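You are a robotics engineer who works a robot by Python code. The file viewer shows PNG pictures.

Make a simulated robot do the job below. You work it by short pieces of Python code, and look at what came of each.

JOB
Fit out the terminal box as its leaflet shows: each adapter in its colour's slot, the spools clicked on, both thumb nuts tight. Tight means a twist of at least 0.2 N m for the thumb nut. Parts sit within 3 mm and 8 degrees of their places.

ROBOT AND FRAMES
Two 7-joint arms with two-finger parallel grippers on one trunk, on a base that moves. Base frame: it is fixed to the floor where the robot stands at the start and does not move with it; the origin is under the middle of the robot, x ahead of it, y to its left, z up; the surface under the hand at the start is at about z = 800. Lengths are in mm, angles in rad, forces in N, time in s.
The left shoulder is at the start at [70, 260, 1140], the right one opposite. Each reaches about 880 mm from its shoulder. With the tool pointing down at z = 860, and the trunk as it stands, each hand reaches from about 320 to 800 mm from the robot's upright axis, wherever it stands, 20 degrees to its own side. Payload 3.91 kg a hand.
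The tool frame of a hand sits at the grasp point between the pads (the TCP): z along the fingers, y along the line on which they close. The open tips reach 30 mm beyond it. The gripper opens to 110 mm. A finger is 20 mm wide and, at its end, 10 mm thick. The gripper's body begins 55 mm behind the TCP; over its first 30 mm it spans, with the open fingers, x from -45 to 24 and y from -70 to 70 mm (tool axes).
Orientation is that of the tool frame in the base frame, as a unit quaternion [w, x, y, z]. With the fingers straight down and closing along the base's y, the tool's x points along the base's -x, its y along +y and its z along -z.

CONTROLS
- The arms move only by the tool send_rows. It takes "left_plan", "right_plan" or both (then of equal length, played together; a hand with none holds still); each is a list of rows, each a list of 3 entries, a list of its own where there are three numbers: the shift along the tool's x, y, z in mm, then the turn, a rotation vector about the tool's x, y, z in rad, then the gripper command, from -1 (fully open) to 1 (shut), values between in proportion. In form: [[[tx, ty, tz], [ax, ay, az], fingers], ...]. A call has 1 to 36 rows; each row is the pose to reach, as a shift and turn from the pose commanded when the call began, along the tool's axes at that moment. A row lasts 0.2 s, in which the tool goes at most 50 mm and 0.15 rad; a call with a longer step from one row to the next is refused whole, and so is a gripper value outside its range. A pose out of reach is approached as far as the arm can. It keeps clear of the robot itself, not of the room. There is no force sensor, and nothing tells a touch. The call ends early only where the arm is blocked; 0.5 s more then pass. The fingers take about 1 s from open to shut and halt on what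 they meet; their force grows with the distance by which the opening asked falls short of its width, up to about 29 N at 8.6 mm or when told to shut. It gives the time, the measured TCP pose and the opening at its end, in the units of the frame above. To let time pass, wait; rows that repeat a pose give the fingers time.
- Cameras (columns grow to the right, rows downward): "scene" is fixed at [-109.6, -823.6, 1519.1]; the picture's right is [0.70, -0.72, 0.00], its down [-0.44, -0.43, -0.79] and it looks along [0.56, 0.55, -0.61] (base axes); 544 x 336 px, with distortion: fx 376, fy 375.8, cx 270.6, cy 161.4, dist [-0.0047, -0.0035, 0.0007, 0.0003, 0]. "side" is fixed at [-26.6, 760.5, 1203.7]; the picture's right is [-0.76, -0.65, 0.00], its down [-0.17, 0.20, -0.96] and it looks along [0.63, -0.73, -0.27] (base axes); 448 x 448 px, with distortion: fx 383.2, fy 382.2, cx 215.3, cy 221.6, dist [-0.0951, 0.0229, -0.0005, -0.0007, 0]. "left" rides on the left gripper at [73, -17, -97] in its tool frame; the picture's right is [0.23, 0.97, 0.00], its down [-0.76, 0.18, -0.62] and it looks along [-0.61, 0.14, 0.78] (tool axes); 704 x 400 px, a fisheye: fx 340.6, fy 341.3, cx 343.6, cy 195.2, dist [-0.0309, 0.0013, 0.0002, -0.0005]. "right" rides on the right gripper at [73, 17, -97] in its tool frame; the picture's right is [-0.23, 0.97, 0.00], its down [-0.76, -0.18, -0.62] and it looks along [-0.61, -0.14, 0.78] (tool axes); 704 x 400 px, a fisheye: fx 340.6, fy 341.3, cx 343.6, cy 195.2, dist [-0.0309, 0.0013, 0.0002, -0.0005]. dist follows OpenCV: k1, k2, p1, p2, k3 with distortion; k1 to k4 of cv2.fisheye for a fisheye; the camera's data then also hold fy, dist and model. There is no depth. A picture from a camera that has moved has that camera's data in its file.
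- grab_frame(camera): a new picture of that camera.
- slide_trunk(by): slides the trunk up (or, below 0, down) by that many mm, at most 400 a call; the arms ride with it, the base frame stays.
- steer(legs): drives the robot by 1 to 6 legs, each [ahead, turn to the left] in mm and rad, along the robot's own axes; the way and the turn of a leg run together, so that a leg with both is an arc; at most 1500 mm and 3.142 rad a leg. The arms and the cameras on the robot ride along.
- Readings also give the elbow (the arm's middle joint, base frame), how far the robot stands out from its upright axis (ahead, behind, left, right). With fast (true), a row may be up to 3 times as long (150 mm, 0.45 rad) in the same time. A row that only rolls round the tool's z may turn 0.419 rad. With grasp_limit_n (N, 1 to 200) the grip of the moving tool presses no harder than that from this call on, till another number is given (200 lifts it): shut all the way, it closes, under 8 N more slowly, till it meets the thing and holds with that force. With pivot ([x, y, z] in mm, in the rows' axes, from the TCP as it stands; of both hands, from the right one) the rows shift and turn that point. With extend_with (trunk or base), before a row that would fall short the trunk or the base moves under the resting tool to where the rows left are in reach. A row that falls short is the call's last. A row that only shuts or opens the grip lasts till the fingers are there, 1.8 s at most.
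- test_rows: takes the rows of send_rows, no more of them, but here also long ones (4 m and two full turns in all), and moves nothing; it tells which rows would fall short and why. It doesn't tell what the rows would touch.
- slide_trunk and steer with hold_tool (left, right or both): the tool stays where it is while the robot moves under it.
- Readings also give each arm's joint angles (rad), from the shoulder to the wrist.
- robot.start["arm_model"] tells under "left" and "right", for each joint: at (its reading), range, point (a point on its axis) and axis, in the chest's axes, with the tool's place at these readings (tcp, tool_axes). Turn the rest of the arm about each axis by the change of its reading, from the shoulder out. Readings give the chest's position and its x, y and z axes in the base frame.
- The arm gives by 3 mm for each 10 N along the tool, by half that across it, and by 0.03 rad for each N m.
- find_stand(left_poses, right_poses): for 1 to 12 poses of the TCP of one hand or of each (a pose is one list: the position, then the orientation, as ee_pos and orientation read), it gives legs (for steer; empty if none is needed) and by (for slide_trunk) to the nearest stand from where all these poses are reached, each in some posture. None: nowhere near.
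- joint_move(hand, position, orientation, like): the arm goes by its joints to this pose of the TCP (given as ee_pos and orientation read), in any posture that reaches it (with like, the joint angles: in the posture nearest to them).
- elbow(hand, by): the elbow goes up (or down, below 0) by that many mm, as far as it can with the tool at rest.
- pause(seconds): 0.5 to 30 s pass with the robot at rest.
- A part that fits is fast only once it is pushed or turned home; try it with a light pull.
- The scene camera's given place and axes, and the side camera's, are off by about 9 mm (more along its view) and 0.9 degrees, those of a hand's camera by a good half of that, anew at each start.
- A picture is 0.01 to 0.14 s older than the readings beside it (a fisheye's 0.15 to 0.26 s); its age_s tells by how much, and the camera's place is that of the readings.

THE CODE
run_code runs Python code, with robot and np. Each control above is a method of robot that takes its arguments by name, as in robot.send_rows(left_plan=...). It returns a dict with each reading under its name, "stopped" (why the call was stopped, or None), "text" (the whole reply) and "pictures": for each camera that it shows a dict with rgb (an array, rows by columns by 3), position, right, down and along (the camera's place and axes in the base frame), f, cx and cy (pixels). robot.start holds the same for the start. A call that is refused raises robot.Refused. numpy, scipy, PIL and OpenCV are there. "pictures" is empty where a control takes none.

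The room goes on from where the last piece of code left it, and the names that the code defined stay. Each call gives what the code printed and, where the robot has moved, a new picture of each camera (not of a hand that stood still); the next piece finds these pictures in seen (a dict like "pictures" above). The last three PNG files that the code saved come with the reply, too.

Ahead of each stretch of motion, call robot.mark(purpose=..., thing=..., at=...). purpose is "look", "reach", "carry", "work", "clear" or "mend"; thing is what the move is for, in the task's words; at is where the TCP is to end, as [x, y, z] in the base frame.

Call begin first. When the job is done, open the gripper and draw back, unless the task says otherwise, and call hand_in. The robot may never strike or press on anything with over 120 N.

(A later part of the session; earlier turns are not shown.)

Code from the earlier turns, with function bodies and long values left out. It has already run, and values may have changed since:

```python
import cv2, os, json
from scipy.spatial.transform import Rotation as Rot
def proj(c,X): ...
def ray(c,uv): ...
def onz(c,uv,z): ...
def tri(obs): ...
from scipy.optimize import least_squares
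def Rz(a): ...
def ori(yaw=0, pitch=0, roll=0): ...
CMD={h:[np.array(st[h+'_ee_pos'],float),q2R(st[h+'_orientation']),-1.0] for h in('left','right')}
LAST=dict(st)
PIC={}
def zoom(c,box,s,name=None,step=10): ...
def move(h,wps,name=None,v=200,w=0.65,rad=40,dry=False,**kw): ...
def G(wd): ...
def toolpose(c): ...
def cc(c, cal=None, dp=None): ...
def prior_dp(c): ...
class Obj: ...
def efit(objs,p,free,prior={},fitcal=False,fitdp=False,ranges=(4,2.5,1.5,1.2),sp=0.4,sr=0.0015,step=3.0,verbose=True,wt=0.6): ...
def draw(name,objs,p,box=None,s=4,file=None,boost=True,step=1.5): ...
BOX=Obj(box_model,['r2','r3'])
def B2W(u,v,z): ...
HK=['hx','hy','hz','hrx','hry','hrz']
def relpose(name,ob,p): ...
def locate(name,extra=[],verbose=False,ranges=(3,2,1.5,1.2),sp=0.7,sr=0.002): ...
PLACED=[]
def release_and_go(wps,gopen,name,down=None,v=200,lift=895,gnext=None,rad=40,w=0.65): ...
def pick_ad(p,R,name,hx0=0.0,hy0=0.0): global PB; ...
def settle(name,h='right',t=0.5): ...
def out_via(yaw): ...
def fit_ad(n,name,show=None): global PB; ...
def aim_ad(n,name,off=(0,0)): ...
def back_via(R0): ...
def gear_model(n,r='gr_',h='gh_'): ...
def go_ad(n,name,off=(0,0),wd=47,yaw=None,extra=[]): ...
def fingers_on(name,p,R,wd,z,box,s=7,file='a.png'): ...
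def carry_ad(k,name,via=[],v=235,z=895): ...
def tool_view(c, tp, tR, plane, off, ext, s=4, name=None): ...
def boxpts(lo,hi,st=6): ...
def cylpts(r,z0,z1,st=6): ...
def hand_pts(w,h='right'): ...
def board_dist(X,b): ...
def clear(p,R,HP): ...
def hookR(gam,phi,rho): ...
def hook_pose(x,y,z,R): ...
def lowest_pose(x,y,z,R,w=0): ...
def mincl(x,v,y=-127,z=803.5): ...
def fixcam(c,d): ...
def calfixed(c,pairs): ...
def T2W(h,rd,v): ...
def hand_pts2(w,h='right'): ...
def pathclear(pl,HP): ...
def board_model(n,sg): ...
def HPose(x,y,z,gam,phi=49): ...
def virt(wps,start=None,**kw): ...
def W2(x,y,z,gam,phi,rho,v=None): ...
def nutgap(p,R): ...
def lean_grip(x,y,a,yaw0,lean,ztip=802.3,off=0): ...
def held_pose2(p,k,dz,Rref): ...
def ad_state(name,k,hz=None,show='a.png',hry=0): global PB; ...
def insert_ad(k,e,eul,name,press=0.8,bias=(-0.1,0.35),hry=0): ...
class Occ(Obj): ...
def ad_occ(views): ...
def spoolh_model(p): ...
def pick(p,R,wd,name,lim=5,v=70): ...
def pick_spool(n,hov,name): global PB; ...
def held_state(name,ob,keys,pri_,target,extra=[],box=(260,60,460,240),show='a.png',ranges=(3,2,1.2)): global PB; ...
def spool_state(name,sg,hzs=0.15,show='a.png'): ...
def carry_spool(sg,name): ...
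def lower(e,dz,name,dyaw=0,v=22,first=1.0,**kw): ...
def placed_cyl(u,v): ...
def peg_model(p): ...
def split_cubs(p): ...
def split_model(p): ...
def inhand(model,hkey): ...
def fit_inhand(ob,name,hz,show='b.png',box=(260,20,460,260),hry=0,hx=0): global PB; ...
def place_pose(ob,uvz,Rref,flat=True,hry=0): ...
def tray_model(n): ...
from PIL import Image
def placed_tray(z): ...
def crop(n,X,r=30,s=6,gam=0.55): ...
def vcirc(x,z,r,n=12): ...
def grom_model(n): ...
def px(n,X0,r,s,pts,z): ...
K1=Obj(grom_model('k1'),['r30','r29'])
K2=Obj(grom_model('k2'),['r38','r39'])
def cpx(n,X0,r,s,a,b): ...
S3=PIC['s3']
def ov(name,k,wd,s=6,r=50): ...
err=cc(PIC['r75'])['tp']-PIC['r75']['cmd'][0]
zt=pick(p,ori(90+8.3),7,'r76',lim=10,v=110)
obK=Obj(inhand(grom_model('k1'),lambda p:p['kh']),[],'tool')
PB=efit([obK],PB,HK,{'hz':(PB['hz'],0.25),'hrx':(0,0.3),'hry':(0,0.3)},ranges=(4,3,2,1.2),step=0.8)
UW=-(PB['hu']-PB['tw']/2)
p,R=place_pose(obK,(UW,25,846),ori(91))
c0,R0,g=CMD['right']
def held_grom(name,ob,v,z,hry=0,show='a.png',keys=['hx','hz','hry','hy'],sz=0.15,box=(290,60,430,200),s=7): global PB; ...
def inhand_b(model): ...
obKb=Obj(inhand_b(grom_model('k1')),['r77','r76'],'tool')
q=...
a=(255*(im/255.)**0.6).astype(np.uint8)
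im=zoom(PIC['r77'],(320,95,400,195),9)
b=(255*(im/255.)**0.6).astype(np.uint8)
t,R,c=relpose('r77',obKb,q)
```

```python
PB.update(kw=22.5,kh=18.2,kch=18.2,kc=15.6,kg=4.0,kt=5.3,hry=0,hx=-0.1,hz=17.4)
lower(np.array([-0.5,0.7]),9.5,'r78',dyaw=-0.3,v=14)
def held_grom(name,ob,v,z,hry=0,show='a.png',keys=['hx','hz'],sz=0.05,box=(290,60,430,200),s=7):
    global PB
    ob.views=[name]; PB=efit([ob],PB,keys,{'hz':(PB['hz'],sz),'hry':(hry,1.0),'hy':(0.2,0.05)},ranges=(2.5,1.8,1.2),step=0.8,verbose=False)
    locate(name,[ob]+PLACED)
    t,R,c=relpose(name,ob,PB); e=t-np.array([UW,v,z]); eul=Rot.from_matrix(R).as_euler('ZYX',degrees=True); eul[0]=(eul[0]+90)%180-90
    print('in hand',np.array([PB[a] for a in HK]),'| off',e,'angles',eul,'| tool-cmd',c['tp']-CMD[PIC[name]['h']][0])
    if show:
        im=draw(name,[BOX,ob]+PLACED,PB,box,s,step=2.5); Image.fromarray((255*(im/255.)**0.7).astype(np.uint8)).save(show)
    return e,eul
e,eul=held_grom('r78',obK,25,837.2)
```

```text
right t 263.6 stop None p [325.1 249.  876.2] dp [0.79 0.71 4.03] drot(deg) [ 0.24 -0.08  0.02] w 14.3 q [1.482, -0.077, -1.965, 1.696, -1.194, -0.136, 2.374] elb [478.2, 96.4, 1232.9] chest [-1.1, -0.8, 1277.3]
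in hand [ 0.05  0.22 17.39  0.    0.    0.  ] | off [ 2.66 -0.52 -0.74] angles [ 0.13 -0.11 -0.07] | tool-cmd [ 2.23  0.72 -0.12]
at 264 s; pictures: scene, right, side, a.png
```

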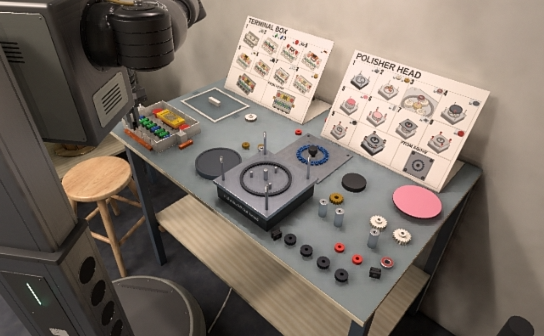

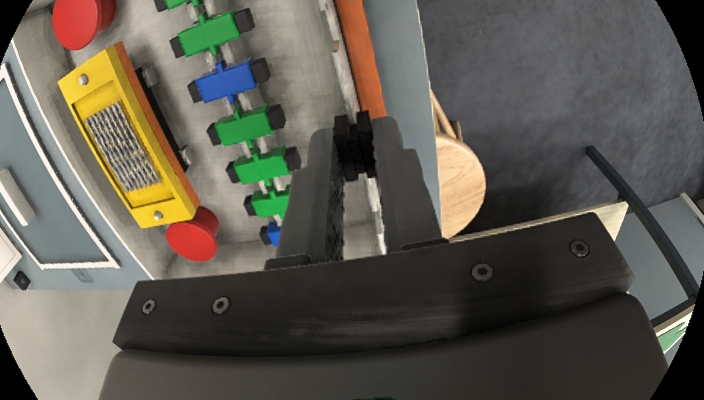

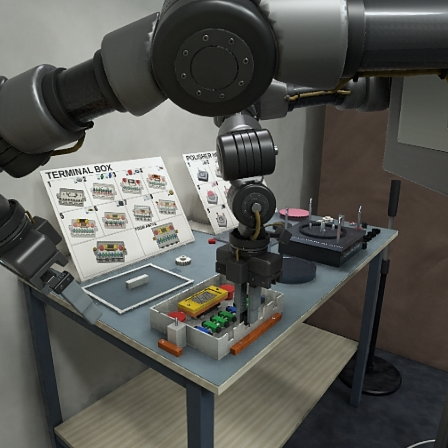

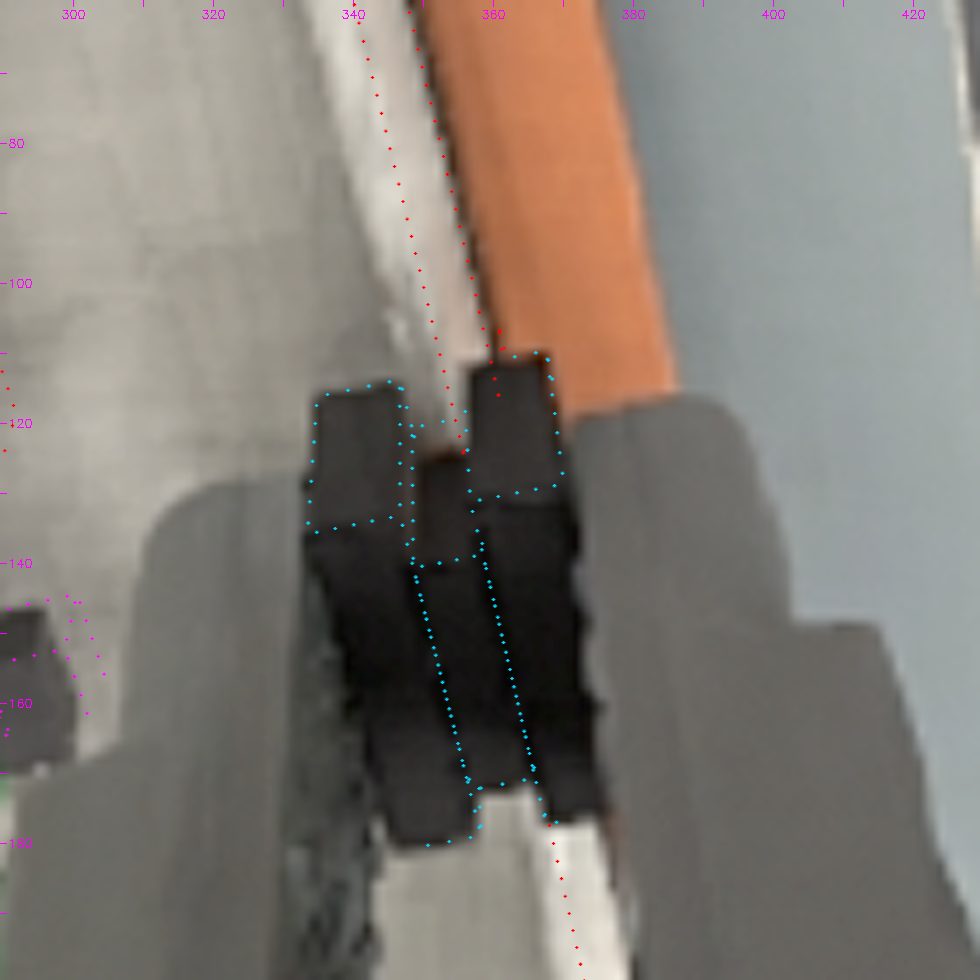

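```python
c=PIC['r78']; print(toolpose(c)[0],c['rd']['right_ee_pos'],CMD['right'][0])
def locate2(name,extra=[],ranges=(8,5,3,2,1.5,1.2),sp=1.5,sr=0.004,init=None):
    PIC[name]['dp']=prior_dp(PIC[name]) if init is None else init
    BOX.views=[name]
    for o in extra: o.views=[name]; o.passive=(o.frame=='tool')
    efit([BOX]+extra,PB,[],fitdp=[name],ranges=ranges,sp=sp,sr=sr,verbose=True)
    for o in extra: o.passive=False
    return cc(PIC[name])
c=locate2('r78',[obK]+PLACED); print(c['tp']-CMD['right'][0])
t,R,c=relpose('r78',obK,PB); print(t-[UW,25,0],Rot.from_matrix(R).as_euler('ZYX',degrees=True))
im=draw('r78',[BOX,obK]+PLACED,PB,(40,0,440,300),3,step=2.5,file='a.png')
im=draw('r78',[BOX,obK]+PLACED,PB,(290,60,430,200),7,step=2.5,file='b.png')
```

```text
[325.69 249.58 872.05] [325.3, 248.5, 872.9] [324.31 248.29 872.17]

r78 dp-prior [-1.42  0.31 -1.18  0.02 -0.04 -0.12]
fit [('r78', 454, 0.19), ('r78', 53, 0.32), ('r78', 105, 0.37), ('r78', 115, 0.58), ('r78', 124, 0.51), ('r78', 144, 0.34), ('r78', 26, 0.44), ('r78', 18, 0.27), ('r78', 58, 0.2), ('r78', 49, 0.21), ('r78', 22, 0.58), ('r78', 127, 0.42), ('r78', 355, 0.15)]
[-0.24  1.06 -0.88]
[  0.28  -0.16 835.7 ] [179.93   0.04  -0.04]
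at 264 s; pictures: a.png, b.png
```

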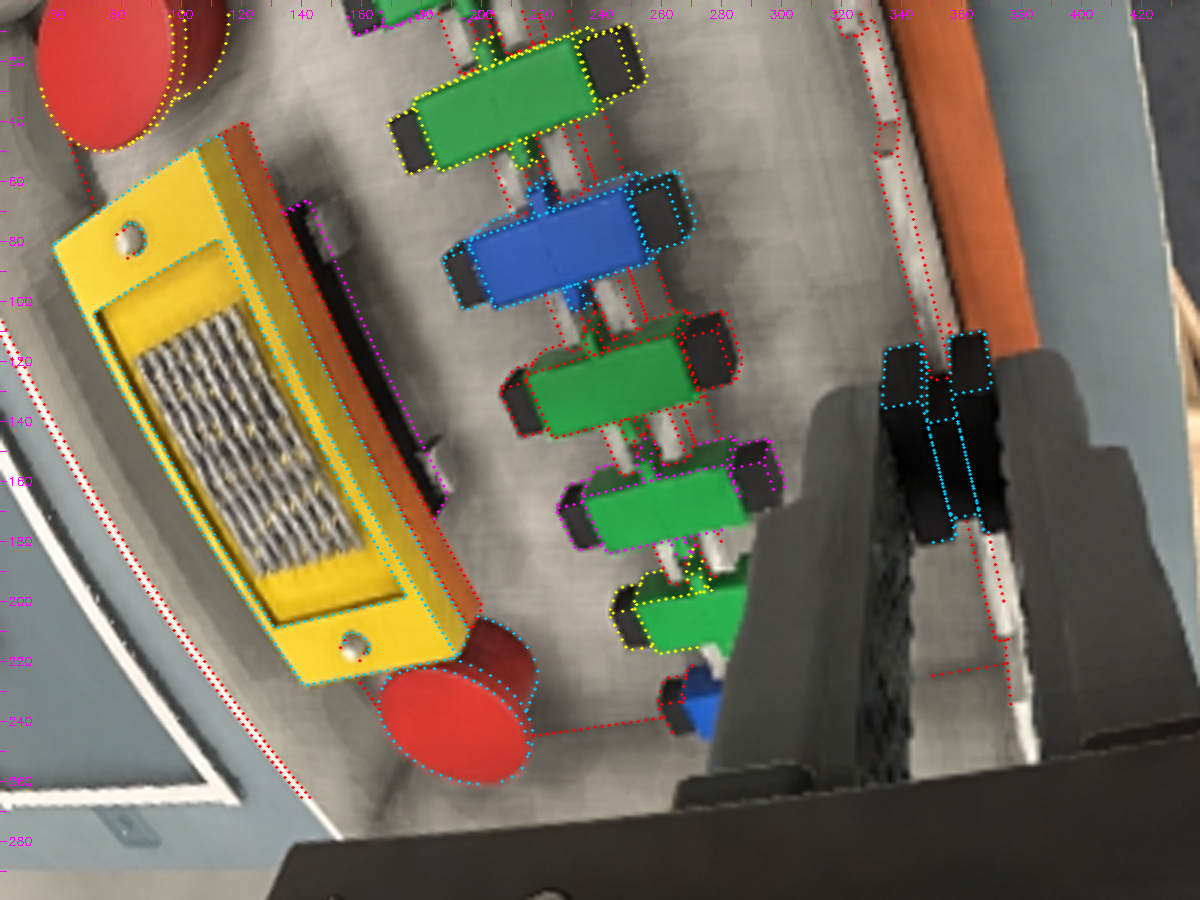

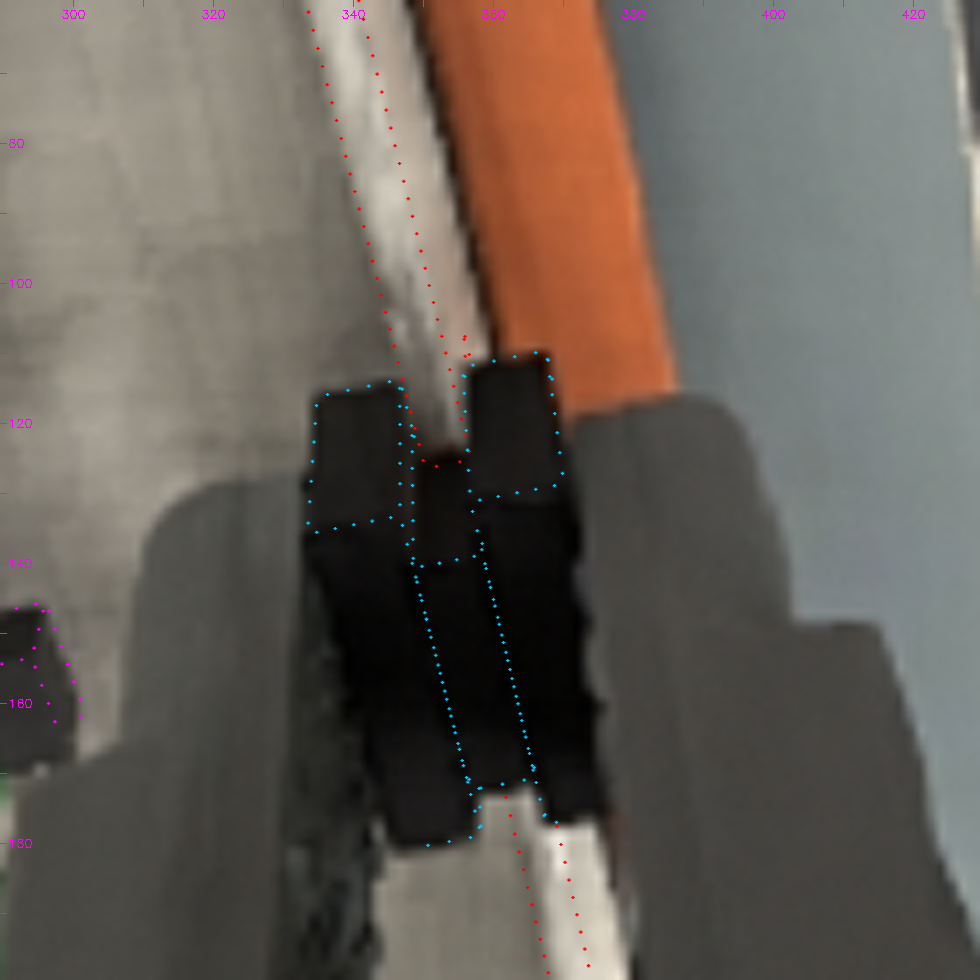

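```python
def locate(name,extra=[],verbose=False,ranges=(7,4,2.5,1.5,1.2),sp=1.2,sr=0.003):
    BOX.views=[name]
    for o in extra: o.passive=(o.frame=='tool'); o.views=[name]
    efit([BOX]+extra,PB,[],fitdp=[name],ranges=ranges,sp=sp,sr=sr,verbose=verbose)
    for o in extra: o.passive=False
    return cc(PIC[name])
lower(np.array([0.2,-0.1]),15.5,'r79',v=22,first=3)
e,eul=held_grom('r79',obK,25,822.8,keys=['hz'],sz=1)
```

```text
right t 265.3 stop None p [323.5 249.3 858.2] dp [-0.61  0.92  1.53] drot(deg) [ 0.08 -0.08  0.18] w 14.2 q [1.459, -0.087, -2.005, 1.663, -1.155, -0.15, 2.353] elb [473.6, 96.4, 1223.8] chest [-0.3, -0.8, 1276.6]
in hand [ 0.05  0.22 17.5   0.    0.    0.  ] | off [ 0.26 -0.45 -0.44] angles [-0.11  0.16 -0.17] | tool-cmd [-0.12  0.59  1.39]
at 266 s; pictures: scene, right, side, a.png
```

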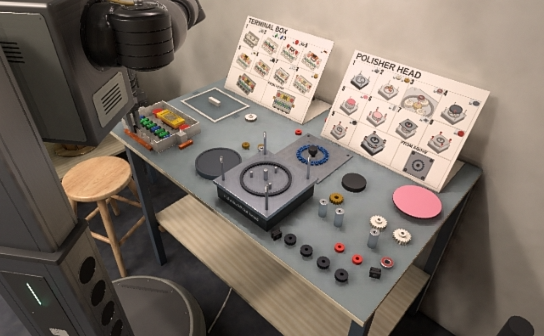

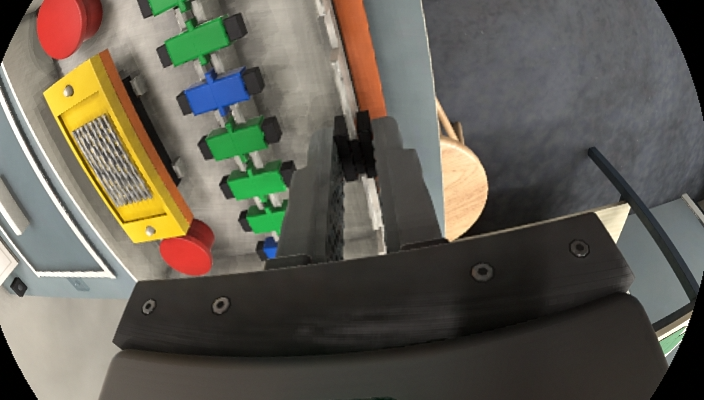

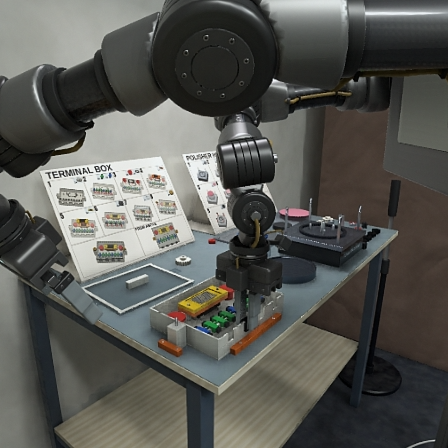

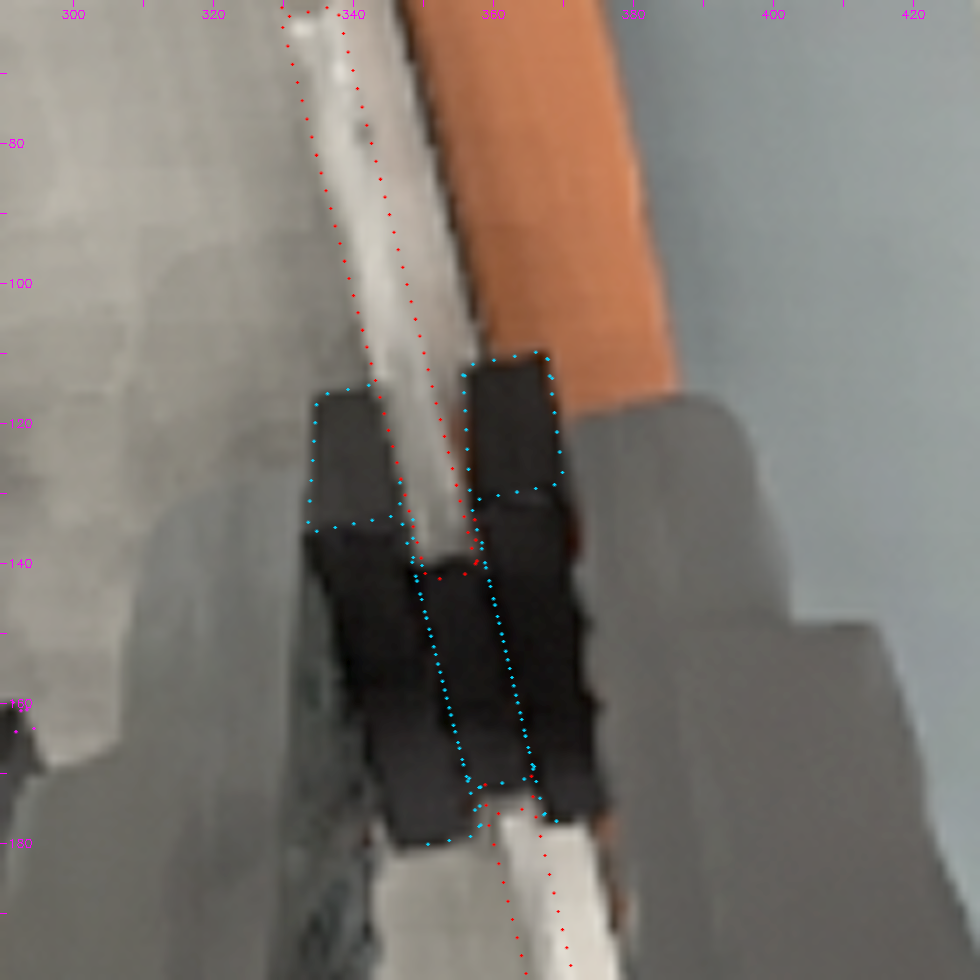

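```python
def placed_grom(v):
    def m(p):
        o=dict(grom_model('k1')(p)); o.update(R=Rz(p['byaw']),t=B2W(UW,v,822.6)); return o
    return m
PLACED.append(Obj(placed_grom(25),[]))
R=ori(90+PB['k2a']); tgt=[PB['k2x'],PB['k2y'],866]
robot.mark(purpose='reach',thing='grommet',at=[PB['k2x'],PB['k2y'],837])
release_and_go(out_via(115)+[((560,-520,925),R,0),((tgt[0]+5,tgt[1]+3,915),R,0),(tgt,R,0,130)],G(23),None,v=240)
settle('r80')
K2.views=['r80']
PB=efit([K2],PB,['k2x','k2y','k2a'],ranges=(5,3,2,1.2),step=0.8)
u,v=proj(cc(PIC['r80']),np.array([[PB['k2x'],PB['k2y'],811]]))[0].astype(int)
im=draw('r80',[K2],PB,(u-45,v-45,u+45,v+45),7,step=2); Image.fromarray((255*(im/255.)**0.6).astype(np.uint8)).save('a.png')
```

```text
right t 272.6 stop None p [ 414.3 -628.9  864.8] dp [-1.   0.3 -1.2] drot(deg) [-0.2   0.11 -0.23] w 23.4 q [1.576, 2.206, -2.166, 1.393, -0.988, 0.093, -0.695] elb [231.1, -546.2, 1257.6] chest [-0.8, -0.7, 1274.6]
k2x=414.30(0.03) k2y=-629.03(0.05) k2a=29.34(0.18)
fit [('r80', 540, 0.57)]
at 273 s; pictures: scene, right, side, a.png
```

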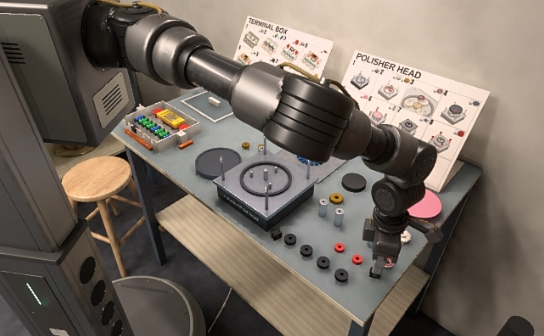

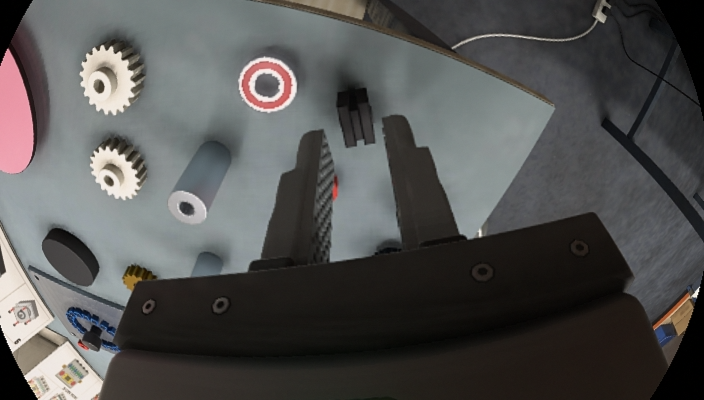

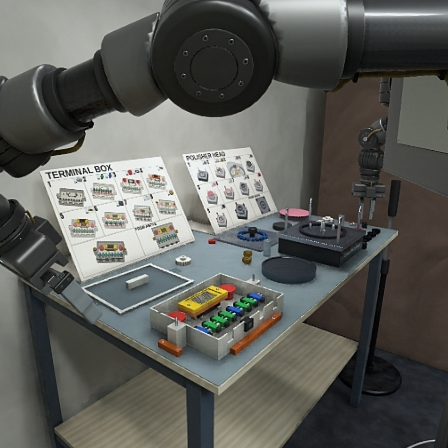

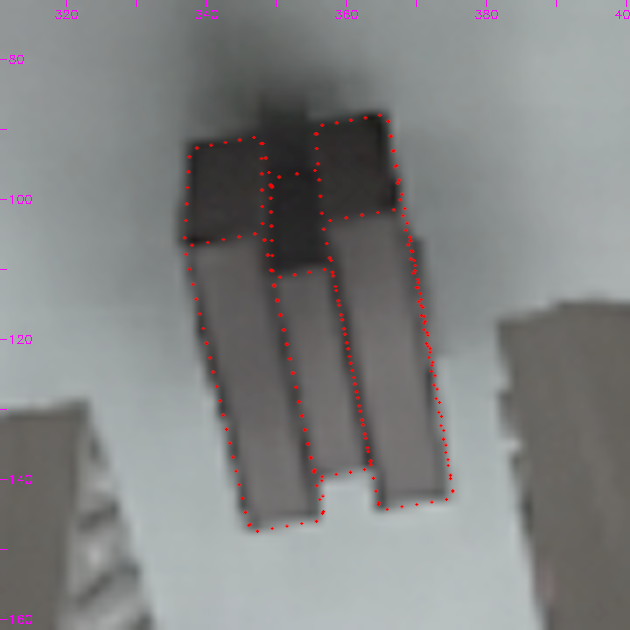

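```python
err=cc(PIC['r80'])['tp']-PIC['r80']['cmd'][0]; print(err)
p=[PB['k2x']-err[0],PB['k2y']-err[1],837.3]
zt=pick(p,ori(90+29.7),7,'r81',lim=10,v=80)
PB.update(hx=0,hy=0.2,hz=zt-PB['z0']-PB['kh'],hrx=0,hry=0,hrz=0); obK.views=['r81']
PB=efit([obK],PB,['hx','hz'],{'hz':(PB['hz'],0.15)},ranges=(4,3,2,1.2),step=0.8)
if abs(LAST['right_width']-14.3)<1 and abs(PB['hx'])<2:
    p,R=place_pose(obK,(UW,-25,846),ori(91)); p=p+[0.3,-0.9,0]
    robot.mark(purpose='carry',thing='grommet',at=[float(p[0]),float(p[1]),float(p[2]-23)])
    c0,R0,g=CMD['right']
    move('right',[((c0[0],c0[1],905),R0,g,150),((560,-520,925),R0,g)]+[(a,b,g) for a,b in back_via(R0)]+[((p[0]+20,p[1]-8,905),R,g),(p+[0,0,12],R,g,150),(p,R,g,80)],v=240)
    settle('r82')
    e,eul=held_grom('r82',obK,-25,846)
```

```text
[-0.4   0.5  -1.17]
right t 275.3 stop None p [ 415.  -629.2  835.3] dp [ 0.31  0.34 -2.  ] drot(deg) [0.12 0.2  0.04] w 14.6 q [1.656, 2.183, -2.279, 1.332, -0.939, 0.094, -0.696] elb [241.5, -549.0, 1239.4] chest [-0.5, -0.7, 1274.6]
hx=-0.49(0.11) hz=17.27(0.14)
fit [('r81', 323, 0.69)]
right t 281.8 stop None p [325.7 198.8 880.9] dp [ 0.61  0.72 -0.57] drot(deg) [0.16 0.   0.  ] w 14.5 q [1.517, 0.007, -1.997, 1.918, -1.182, -0.195, 2.491] elb [499.8, 70.0, 1242.4] chest [-0.1, 0.0, 1272.1]
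in hand [ 0.03  0.2  17.26  0.    0.    0.  ] | off [ 1.02 -0.7  -1.11] angles [-0.04  0.22 -0.23] | tool-cmd [ 0.59  0.6  -1.12]
at 282 s; pictures: scene, right, side, a.png
```

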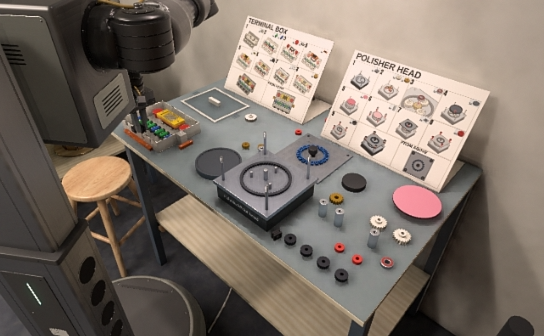

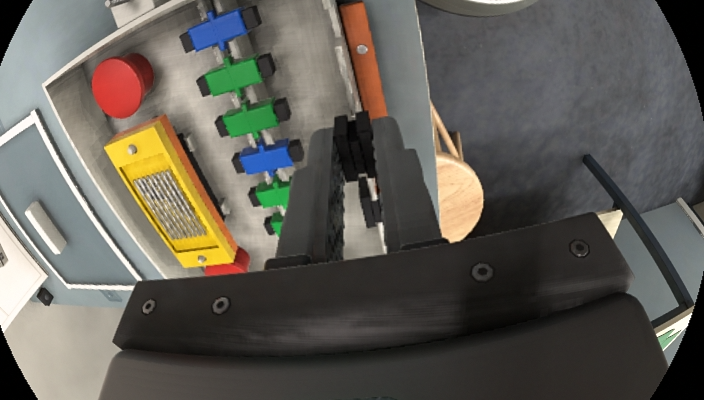

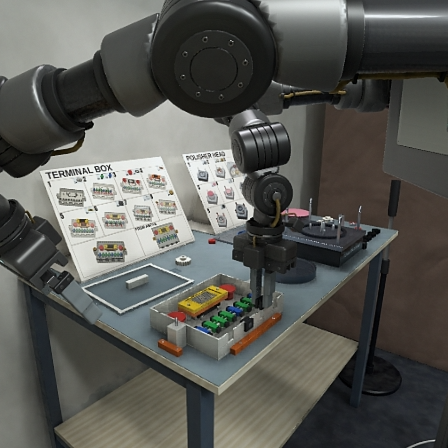

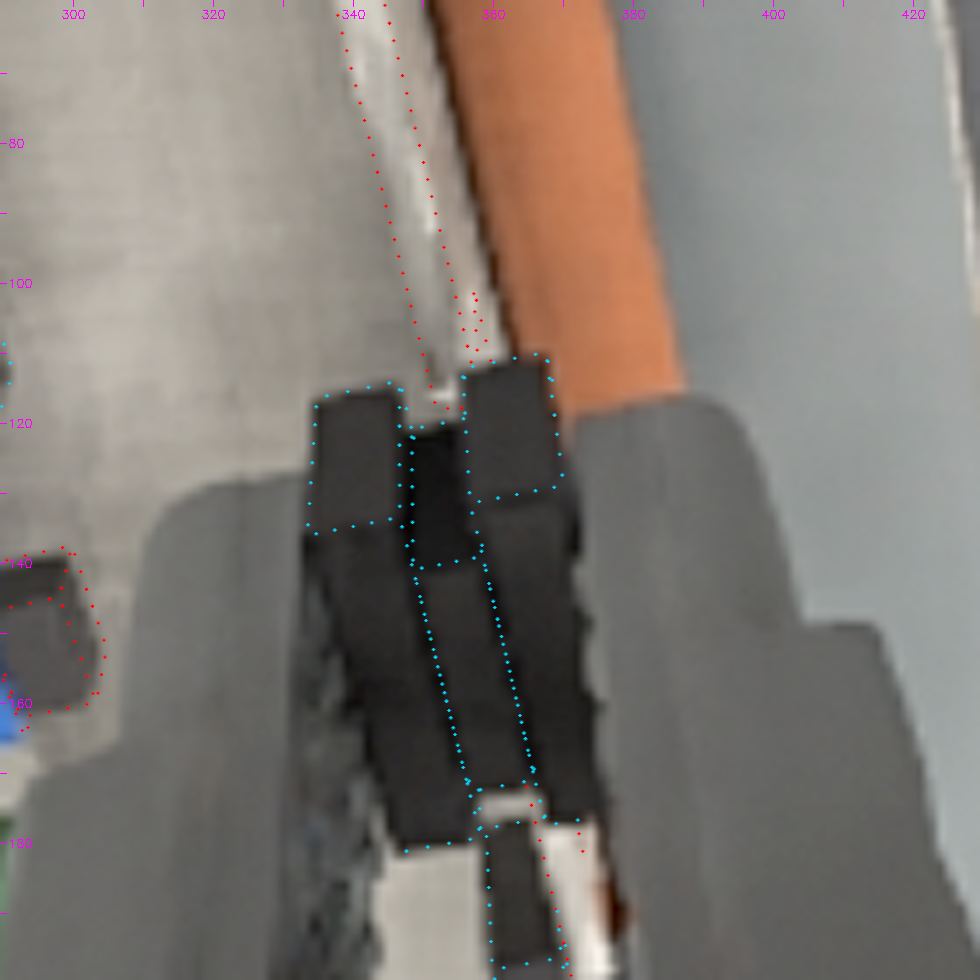

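```python
lower(np.array([1.0,-0.4]),8,'r83',v=14,first=0.3)
e,eul=held_grom('r83',obK,-25,836.9,keys=['hx','hz'],sz=0.1,show='b.png')
if e[2]<1.6 and abs(PB['hx'])<0.8:
    lower(np.array([e[0]*0.5,(e[1]+0.3)*0.5]),14.1+e[2]+1.8,'r84',v=22,first=3)
    e,eul=held_grom('r84',obK,-25,822.8,keys=['hz'],sz=1)
```

```text
right t 283.5 stop None p [324.7 198.5 873.4] dp [ 0.62  0.04 -0.07] drot(deg) [0.16 0.   0.  ] w 14.5 q [1.499, 0.003, -2.005, 1.902, -1.176, -0.208, 2.48] elb [499.1, 74.6, 1232.4] chest [0.4, 0.8, 1272.2]
in hand [-0.01  0.2  17.2   0.    0.    0.  ] | off [-0.41 -0.26  0.34] angles [-0.03  0.22 -0.18] | tool-cmd [ 0.16  0.61 -0.83]
right t 285.2 stop None p [325.4 198.9 858.3] dp [1.11 0.45 1.07] drot(deg) [0.16 0.   0.  ] w 14.5 q [1.468, 0.002, -2.021, 1.871, -1.164, -0.23, 2.452] elb [497.2, 73.6, 1220.4] chest [0.1, 0.5, 1272.3]
in hand [-0.01  0.2  17.31  0.    0.    0.  ] | off [-0.05 -0.26 -0.7 ] angles [-0.03  0.33 -0.15] | tool-cmd [0.25 0.66 0.37]
at 286 s; pictures: scene, right, side, b.png, a.png
```

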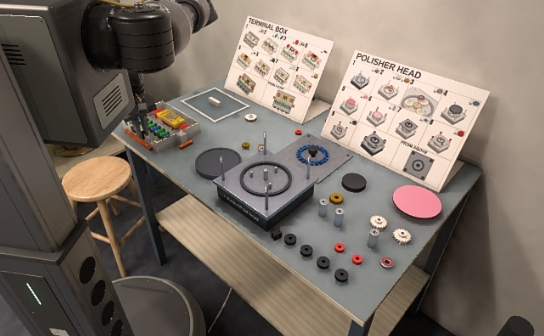

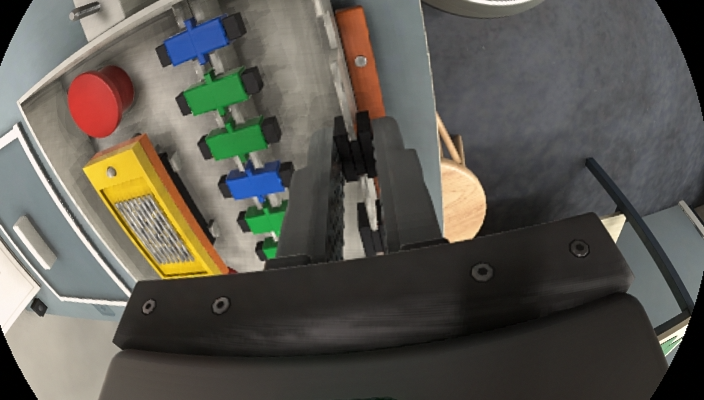

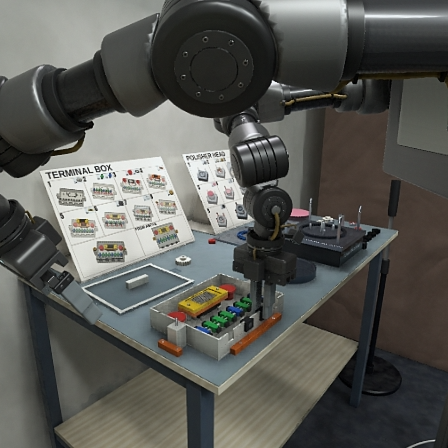

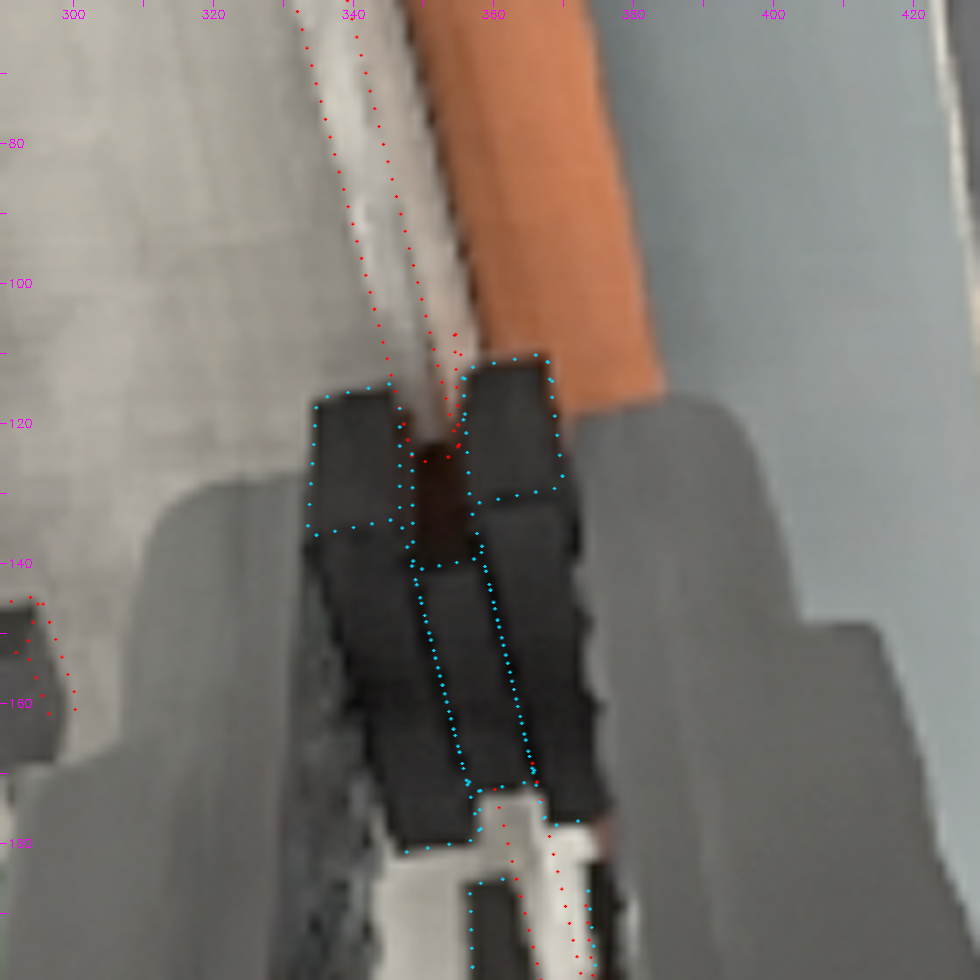

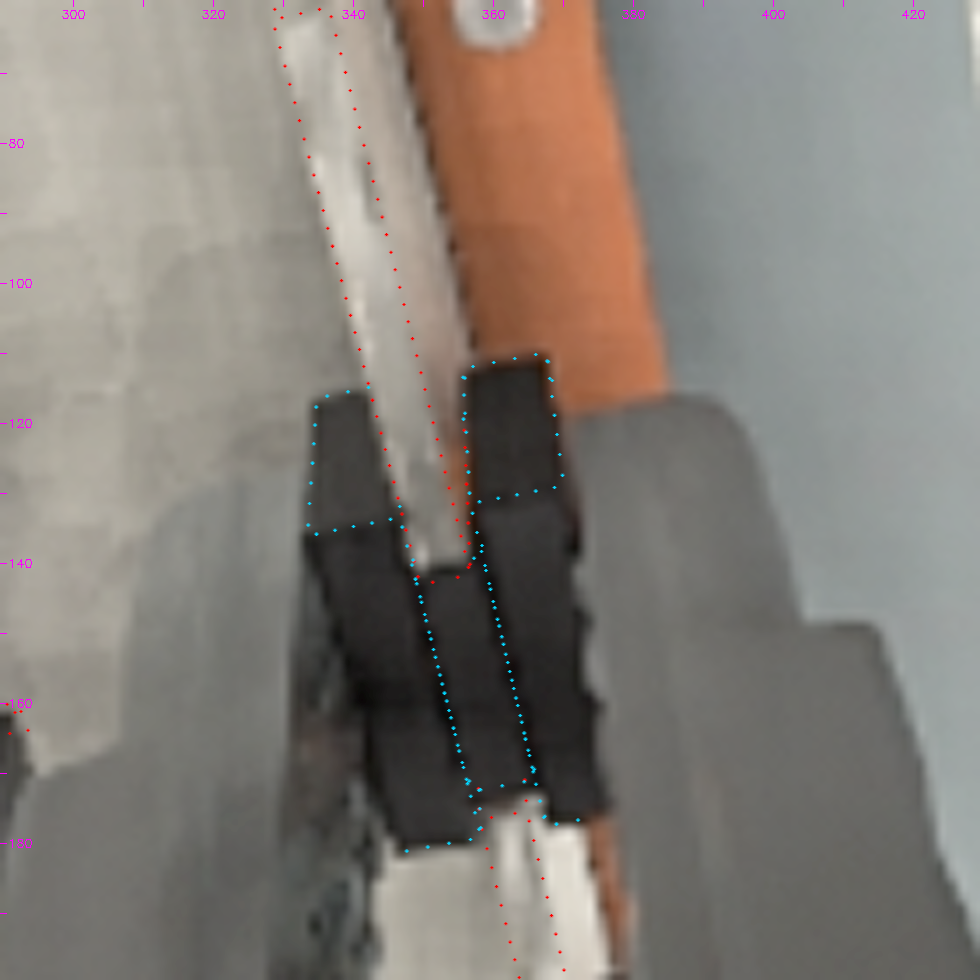

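```python
PLACED.append(Obj(placed_grom(-25),[]))
def blob(c,uv,r=4,dark=True):
    g=c['rgb'].astype(float).mean(2); u,v=uv
    for it in range(4):
        x0,y0=int(round(u)),int(round(v)); yy,xx=np.mgrid[y0-r-1:y0+r+2,x0-r-1:x0+r+2]; P=g[yy,xx]; m=np.hypot(xx-u,yy-v)<=r
        P=P if dark else -P
        thr=(np.percentile(P[m],75)+P[m].min())/2; w=np.clip(thr-P,0,None)*m
        u,v=(w*xx).sum()/w.sum(),(w*yy).sum()/w.sum()
    return (u,v)
c5,c6=cc(PIC['r75']),cc(PIC['r76'])
pts={}
for nm,a,b,s in[('knob4',(524,22),(587,51),(341.3,273.7)),('knob3',(515,99),(568,150),(323,261)),('red2',(413,15),(443,37),(357,258)),('red1',(415,96),(440,148),(339,246.3))]:
    X,r=tri([(c5,blob(c5,a,8)),(c6,blob(c6,b,10))]); print(nm,X,r); pts[nm]=(X,s)
zoom(S3,(255,200,365,290),10,'a.png');
zoom(S3,(110,85,260,165),8,'b.png');
```

```text
knob4 [ 355.53 -580.05  816.22] [array([ 0.1, -0.3]), array([-0.1,  0.4])]
knob3 [ 354.55 -530.04  816.38] [array([ 0.1, -0.1]), array([-0.1,  0.1])]
red2 [ 419.55 -577.66  800.53] [array([ 0.1, -0.2]), array([-0.2,  0.3])]
red1 [ 419.   -526.74  806.36] [array([-0.3,  0.1]), array([ 0.4, -0.2])]
at 286 s; pictures: a.png, b.png
```

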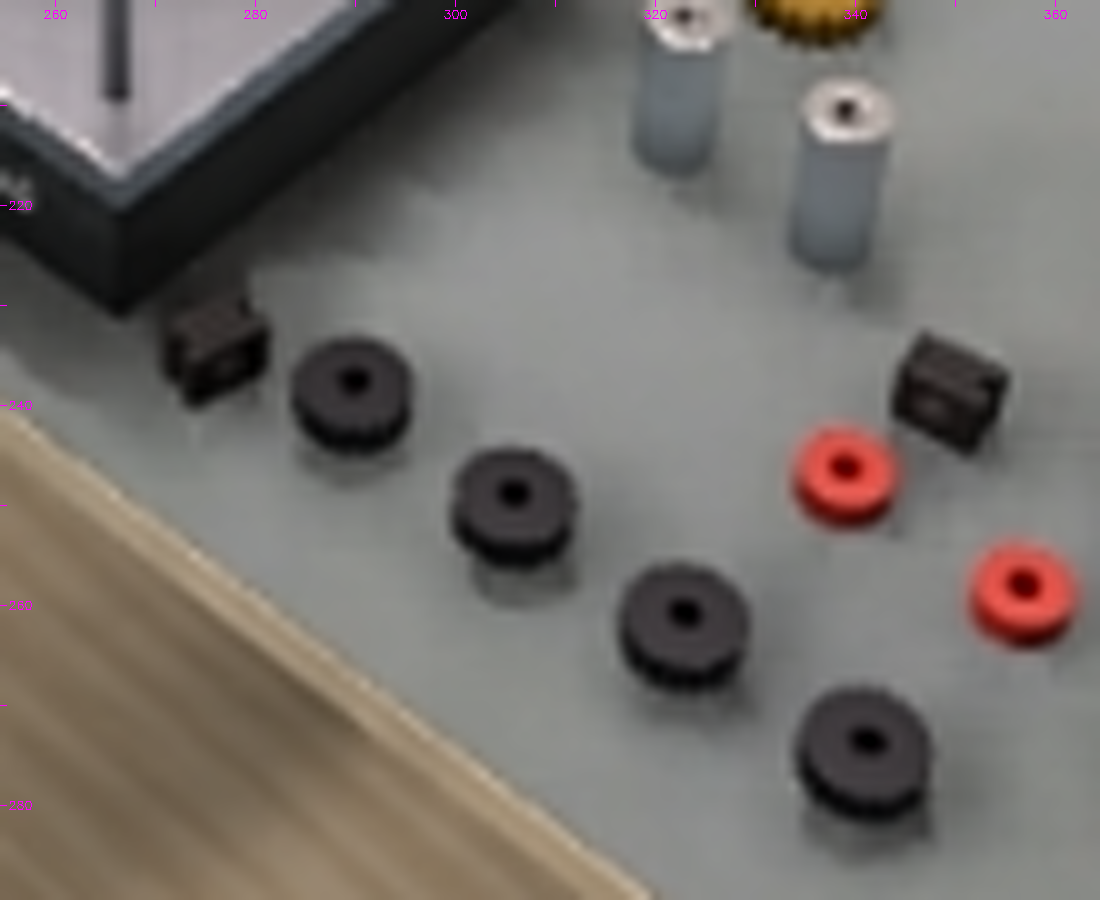

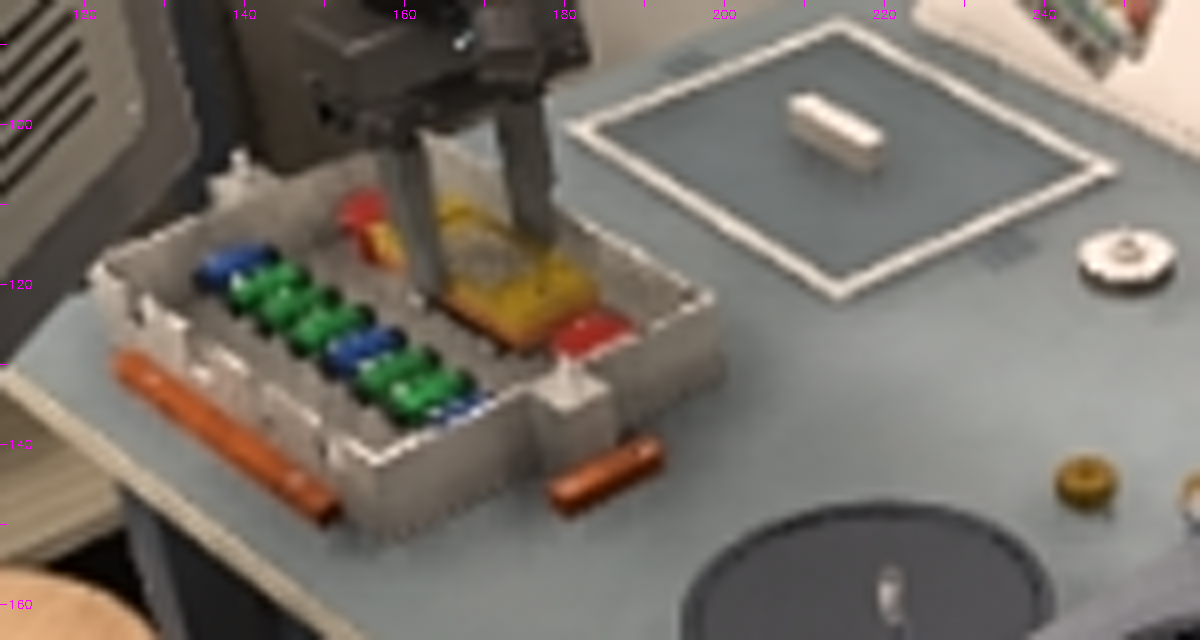

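```python
zk=817.0
K2p=onz(c5,blob(c5,(504,165),6),zk); K1p=onz(c5,blob(c5,(492,217),5),zk); print(K2p,K1p)
P3=[onz(c5,blob(c5,(524,22),8),zk),onz(c5,blob(c5,(515,99),8),zk),K2p,K1p,B2W(-85,-110,842.3),B2W(85,-110,842.3),B2W(-85,110,842.3),[544.3,-59.5,814.6]]
U3=[blob(S3,(341.3,273.7),2),blob(S3,(323,261),2),blob(S3,(306,249),2),blob(S3,(290,237.5),2),(156.3,142.6),(198.8,121.8),(120.6,118.2),(245.3,143.6)]
P3+=[[455.8,-532.3,810],[414.5,-629.1,810]]; U3+=[proj(S3,np.array([[456.28,-538.52,810]]))[0],proj(S3,np.array([[415.19,-633.92,810]]))[0]]
P3=np.array(P3,float);U3=np.array(U3,float)
f=lambda d: np.r_[((proj(fixcam(S3,d),P3)-U3)/0.3).ravel(),d[:3]/9,d[3:]/0.016]
s=least_squares(f,np.zeros(6)); dS=s.x; print(dS[:3],np.degrees(dS[3:]),np.round((proj(fixcam(S3,dS),P3)-U3),2).tolist())
Sc=fixcam(S3,dS); PIC['s3c']=dict(Sc,h=None)
for nm,uv,z in[('basecorner',(266.5,231),801),('plate',(266.2,217.3),866),('plate',(266.2,217.3),860),('plate_far',(317.5,177.5),866),('postbase',(266.3,209),866),('postbase',(266.3,209),860),('basefar',(313.5,192),801),('baseleft',(218,196.5),801),('plateleft',(213,180.5),866)]:
    print(nm,onz(Sc,uv,z))
def render_fit(names,k,x0,r=9,ss=4,sig=0.6,thr=None,show=None):
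    D_=[]
    for n in names:
        c=cc(PIC[n]); u,v=proj(c,np.array([[x0[0],x0[1],810]]))[0]; u,v=int(round(u)),int(round(v)); rr=r[n] if isinstance(r,dict) else r
        yy,xx=np.mgrid[0:(2*rr+1)*ss,0:(2*rr+1)*ss]; uv=np.c_[(xx.ravel()+.5)/ss-.5+u-rr,(yy.ravel()+.5)/ss-.5+v-rr]
        g=c['rgb'][v-rr:v+rr+1,u-rr:u+rr+1].astype(float).mean(2)
        if thr: g=np.minimum(g,thr[n])
        D_.append((np.asarray(c['position']),ray(c,uv),g,rr,n))
    def rend(x,o,d,rr):
        q=dict(PB); q.update({k+'x':x[0],k+'y':x[1],k+'a':x[2]}); m=grom_model(k)(q); o2=m['R'].T@(o-m['t']); d2=d@m['R']; T=np.full(len(d),np.inf); Lb=np.zeros(len(d),int)
        for ci,cb in enumerate(m['cubs']):
            lo=np.array(cb[::2]);hi=np.array(cb[1::2]); t1=(lo-o2)/d2;t2=(hi-o2)/d2; tn=np.minimum(t1,t2); t0=tn.max(1); ok=(t0<np.maximum(t1,t2).min(1))&(t0<T); T[ok]=t0[ok]; ax=tn.argmax(1); Lb[ok]=np.where((ci==2)&(ax[ok]==1),5,1+ax[ok])
        X=o2+d2*np.where(np.isfinite(T),T,0)[:,None]; Lb[(Lb==1)&(np.hypot(X[:,1],X[:,2]-9.1)<5)&(abs(X[:,0])>6)]=4
        N=(2*rr+1); return np.stack([cv2.GaussianBlur((Lb==i).reshape(N*ss,N*ss).astype(np.float32),(0,0),sig*ss).reshape(N,ss,N,ss).mean((1,3)).ravel() for i in range(6)],1)
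    def res(x,out=False):
        R_=[];O=[]
        for j,(o,d,g,rr,n) in enumerate(D_):
            sh=np.r_[x[3+2*j:5+2*j],0,0][:2] if len(x)>3 else np.zeros(2)
            A=rend([x[0]+sh[0],x[1]+sh[1],x[2]],o,d,rr); w=np.linalg.lstsq(A,g.ravel(),rcond=1e-3)[0]; R_.append(A@w-g.ravel()); O.append(np.hstack([g,(A@w).reshape(g.shape)]))
        return O if out else np.concatenate(R_+([x[3:]*5] if len(x)>3 else []))
    x=np.array(list(x0)+([0,0]*len(names) if len(names)>1 else []),float)
    st=np.r_[0.3,0.3,1.5,[0.3]*(len(x)-3)]
    for it in range(12):
        r0=res(x); J=np.stack([(res(x+np.eye(len(x))[i]*st[i])-res(x-np.eye(len(x))[i]*st[i]))/(2*st[i]) for i in range(len(x))],1); dx=np.linalg.lstsq(J,-r0,rcond=None)[0]; x+=np.clip(dx,-5*st,5*st)
        if np.abs(dx/st).max()<0.1: break
    print(np.round(x,2),'rms',res(x).std().round(2))
    if show: Image.fromarray(np.vstack([cv2.resize((255*(np.clip(o,0,255)/max(o.max(),1))**0.7).astype(np.uint8),(600,300),interpolation=cv2.INTER_CUBIC) for o in res(x,True)])).save(show)
    return x
print(S3['rgb'][228:241,269:283].mean(2).astype(int))
render_fit(['s3c'],'k1',(455.8,-532.3,8),r=7,thr={'s3c':75}); render_fit(['s3c'],'k2',(414.5,-629,30),r=7,thr={'s3c':75})
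for a0 in(80,100): x3=render_fit(['s3c'],'k3',(342,-396,a0),r=6,thr={'s3c':60},show='a.png')
```

```text
[ 353.88 -480.47  817.  ] [ 352.65 -430.85  817.  ]
[1.28 0.64 3.22] [0.08 0.17 0.34] [[-0.22, -0.05], [-0.01, -0.03], [0.17, -0.07], [0.04, 0.08], [-0.3, 0.32], [0.28, 0.14], [-0.03, -0.33], [0.05, 0.04], [-0.06, -0.23], [0.1, 0.14]]
basecorner [ 337.31 -365.05  801.  ]
plate [ 326.9 -375.4  866. ]
plate [ 330.88 -371.31  860.  ]
plate_far [ 526.46 -370.12  866.  ]
postbase [ 346.57 -355.95  866.  ]
postbase [ 350.73 -351.68  860.  ]
basefar [ 532.24 -357.11  801.  ]
baseleft [ 331.65 -179.14  801.  ]
plateleft [ 321.92 -179.24  866.  ]
[[ 14  14  21  28  30  34  35  38  40  41  52  84  87  92]
 [ 17  24  28  29  29  33  35  40  44  46  48  79  88  94]
 [ 36  36  30  28  27  34  43  49  49  43  30  82  90  97]
 [ 47  42  33  37  46  50  50  46  50  51  34  55  72  96]
 [ 60  50  36  46  55  48  48  52  48  48  53  51  53  87]
 [ 64  55  35  31  39  54  48  47  49  50  39  21  23  80]
 [ 73  62  33  13  27  48  50  48  36  22   8   2  25  87]
 [ 80  69  34  14  32  55  42  24  19  18   8   2  25  88]
 [ 86  73  34  13  24  25  15  17  30  22  12   1  31  91]
 [ 89  85  48  15  22  13   8  15  21  12   7  17  62  91]
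 [ 93  93  79  56  29  12   6   7  12  17  43  63  91  96]
 [ 96  94  94  92  38   8   9  26  48  65  75  69  97 103]
 [100  98  99 101  65  38  52  83  92  85  81  80  96 103]]
[ 455.57 -532.59    9.64] rms 6.04
[ 415.07 -628.82   29.4 ] rms 5.67
[ 340.6  -394.58   76.41] rms 10.27
[ 341.55 -394.83   80.51] rms 10.72
at 286 s; pictures: a.png
```

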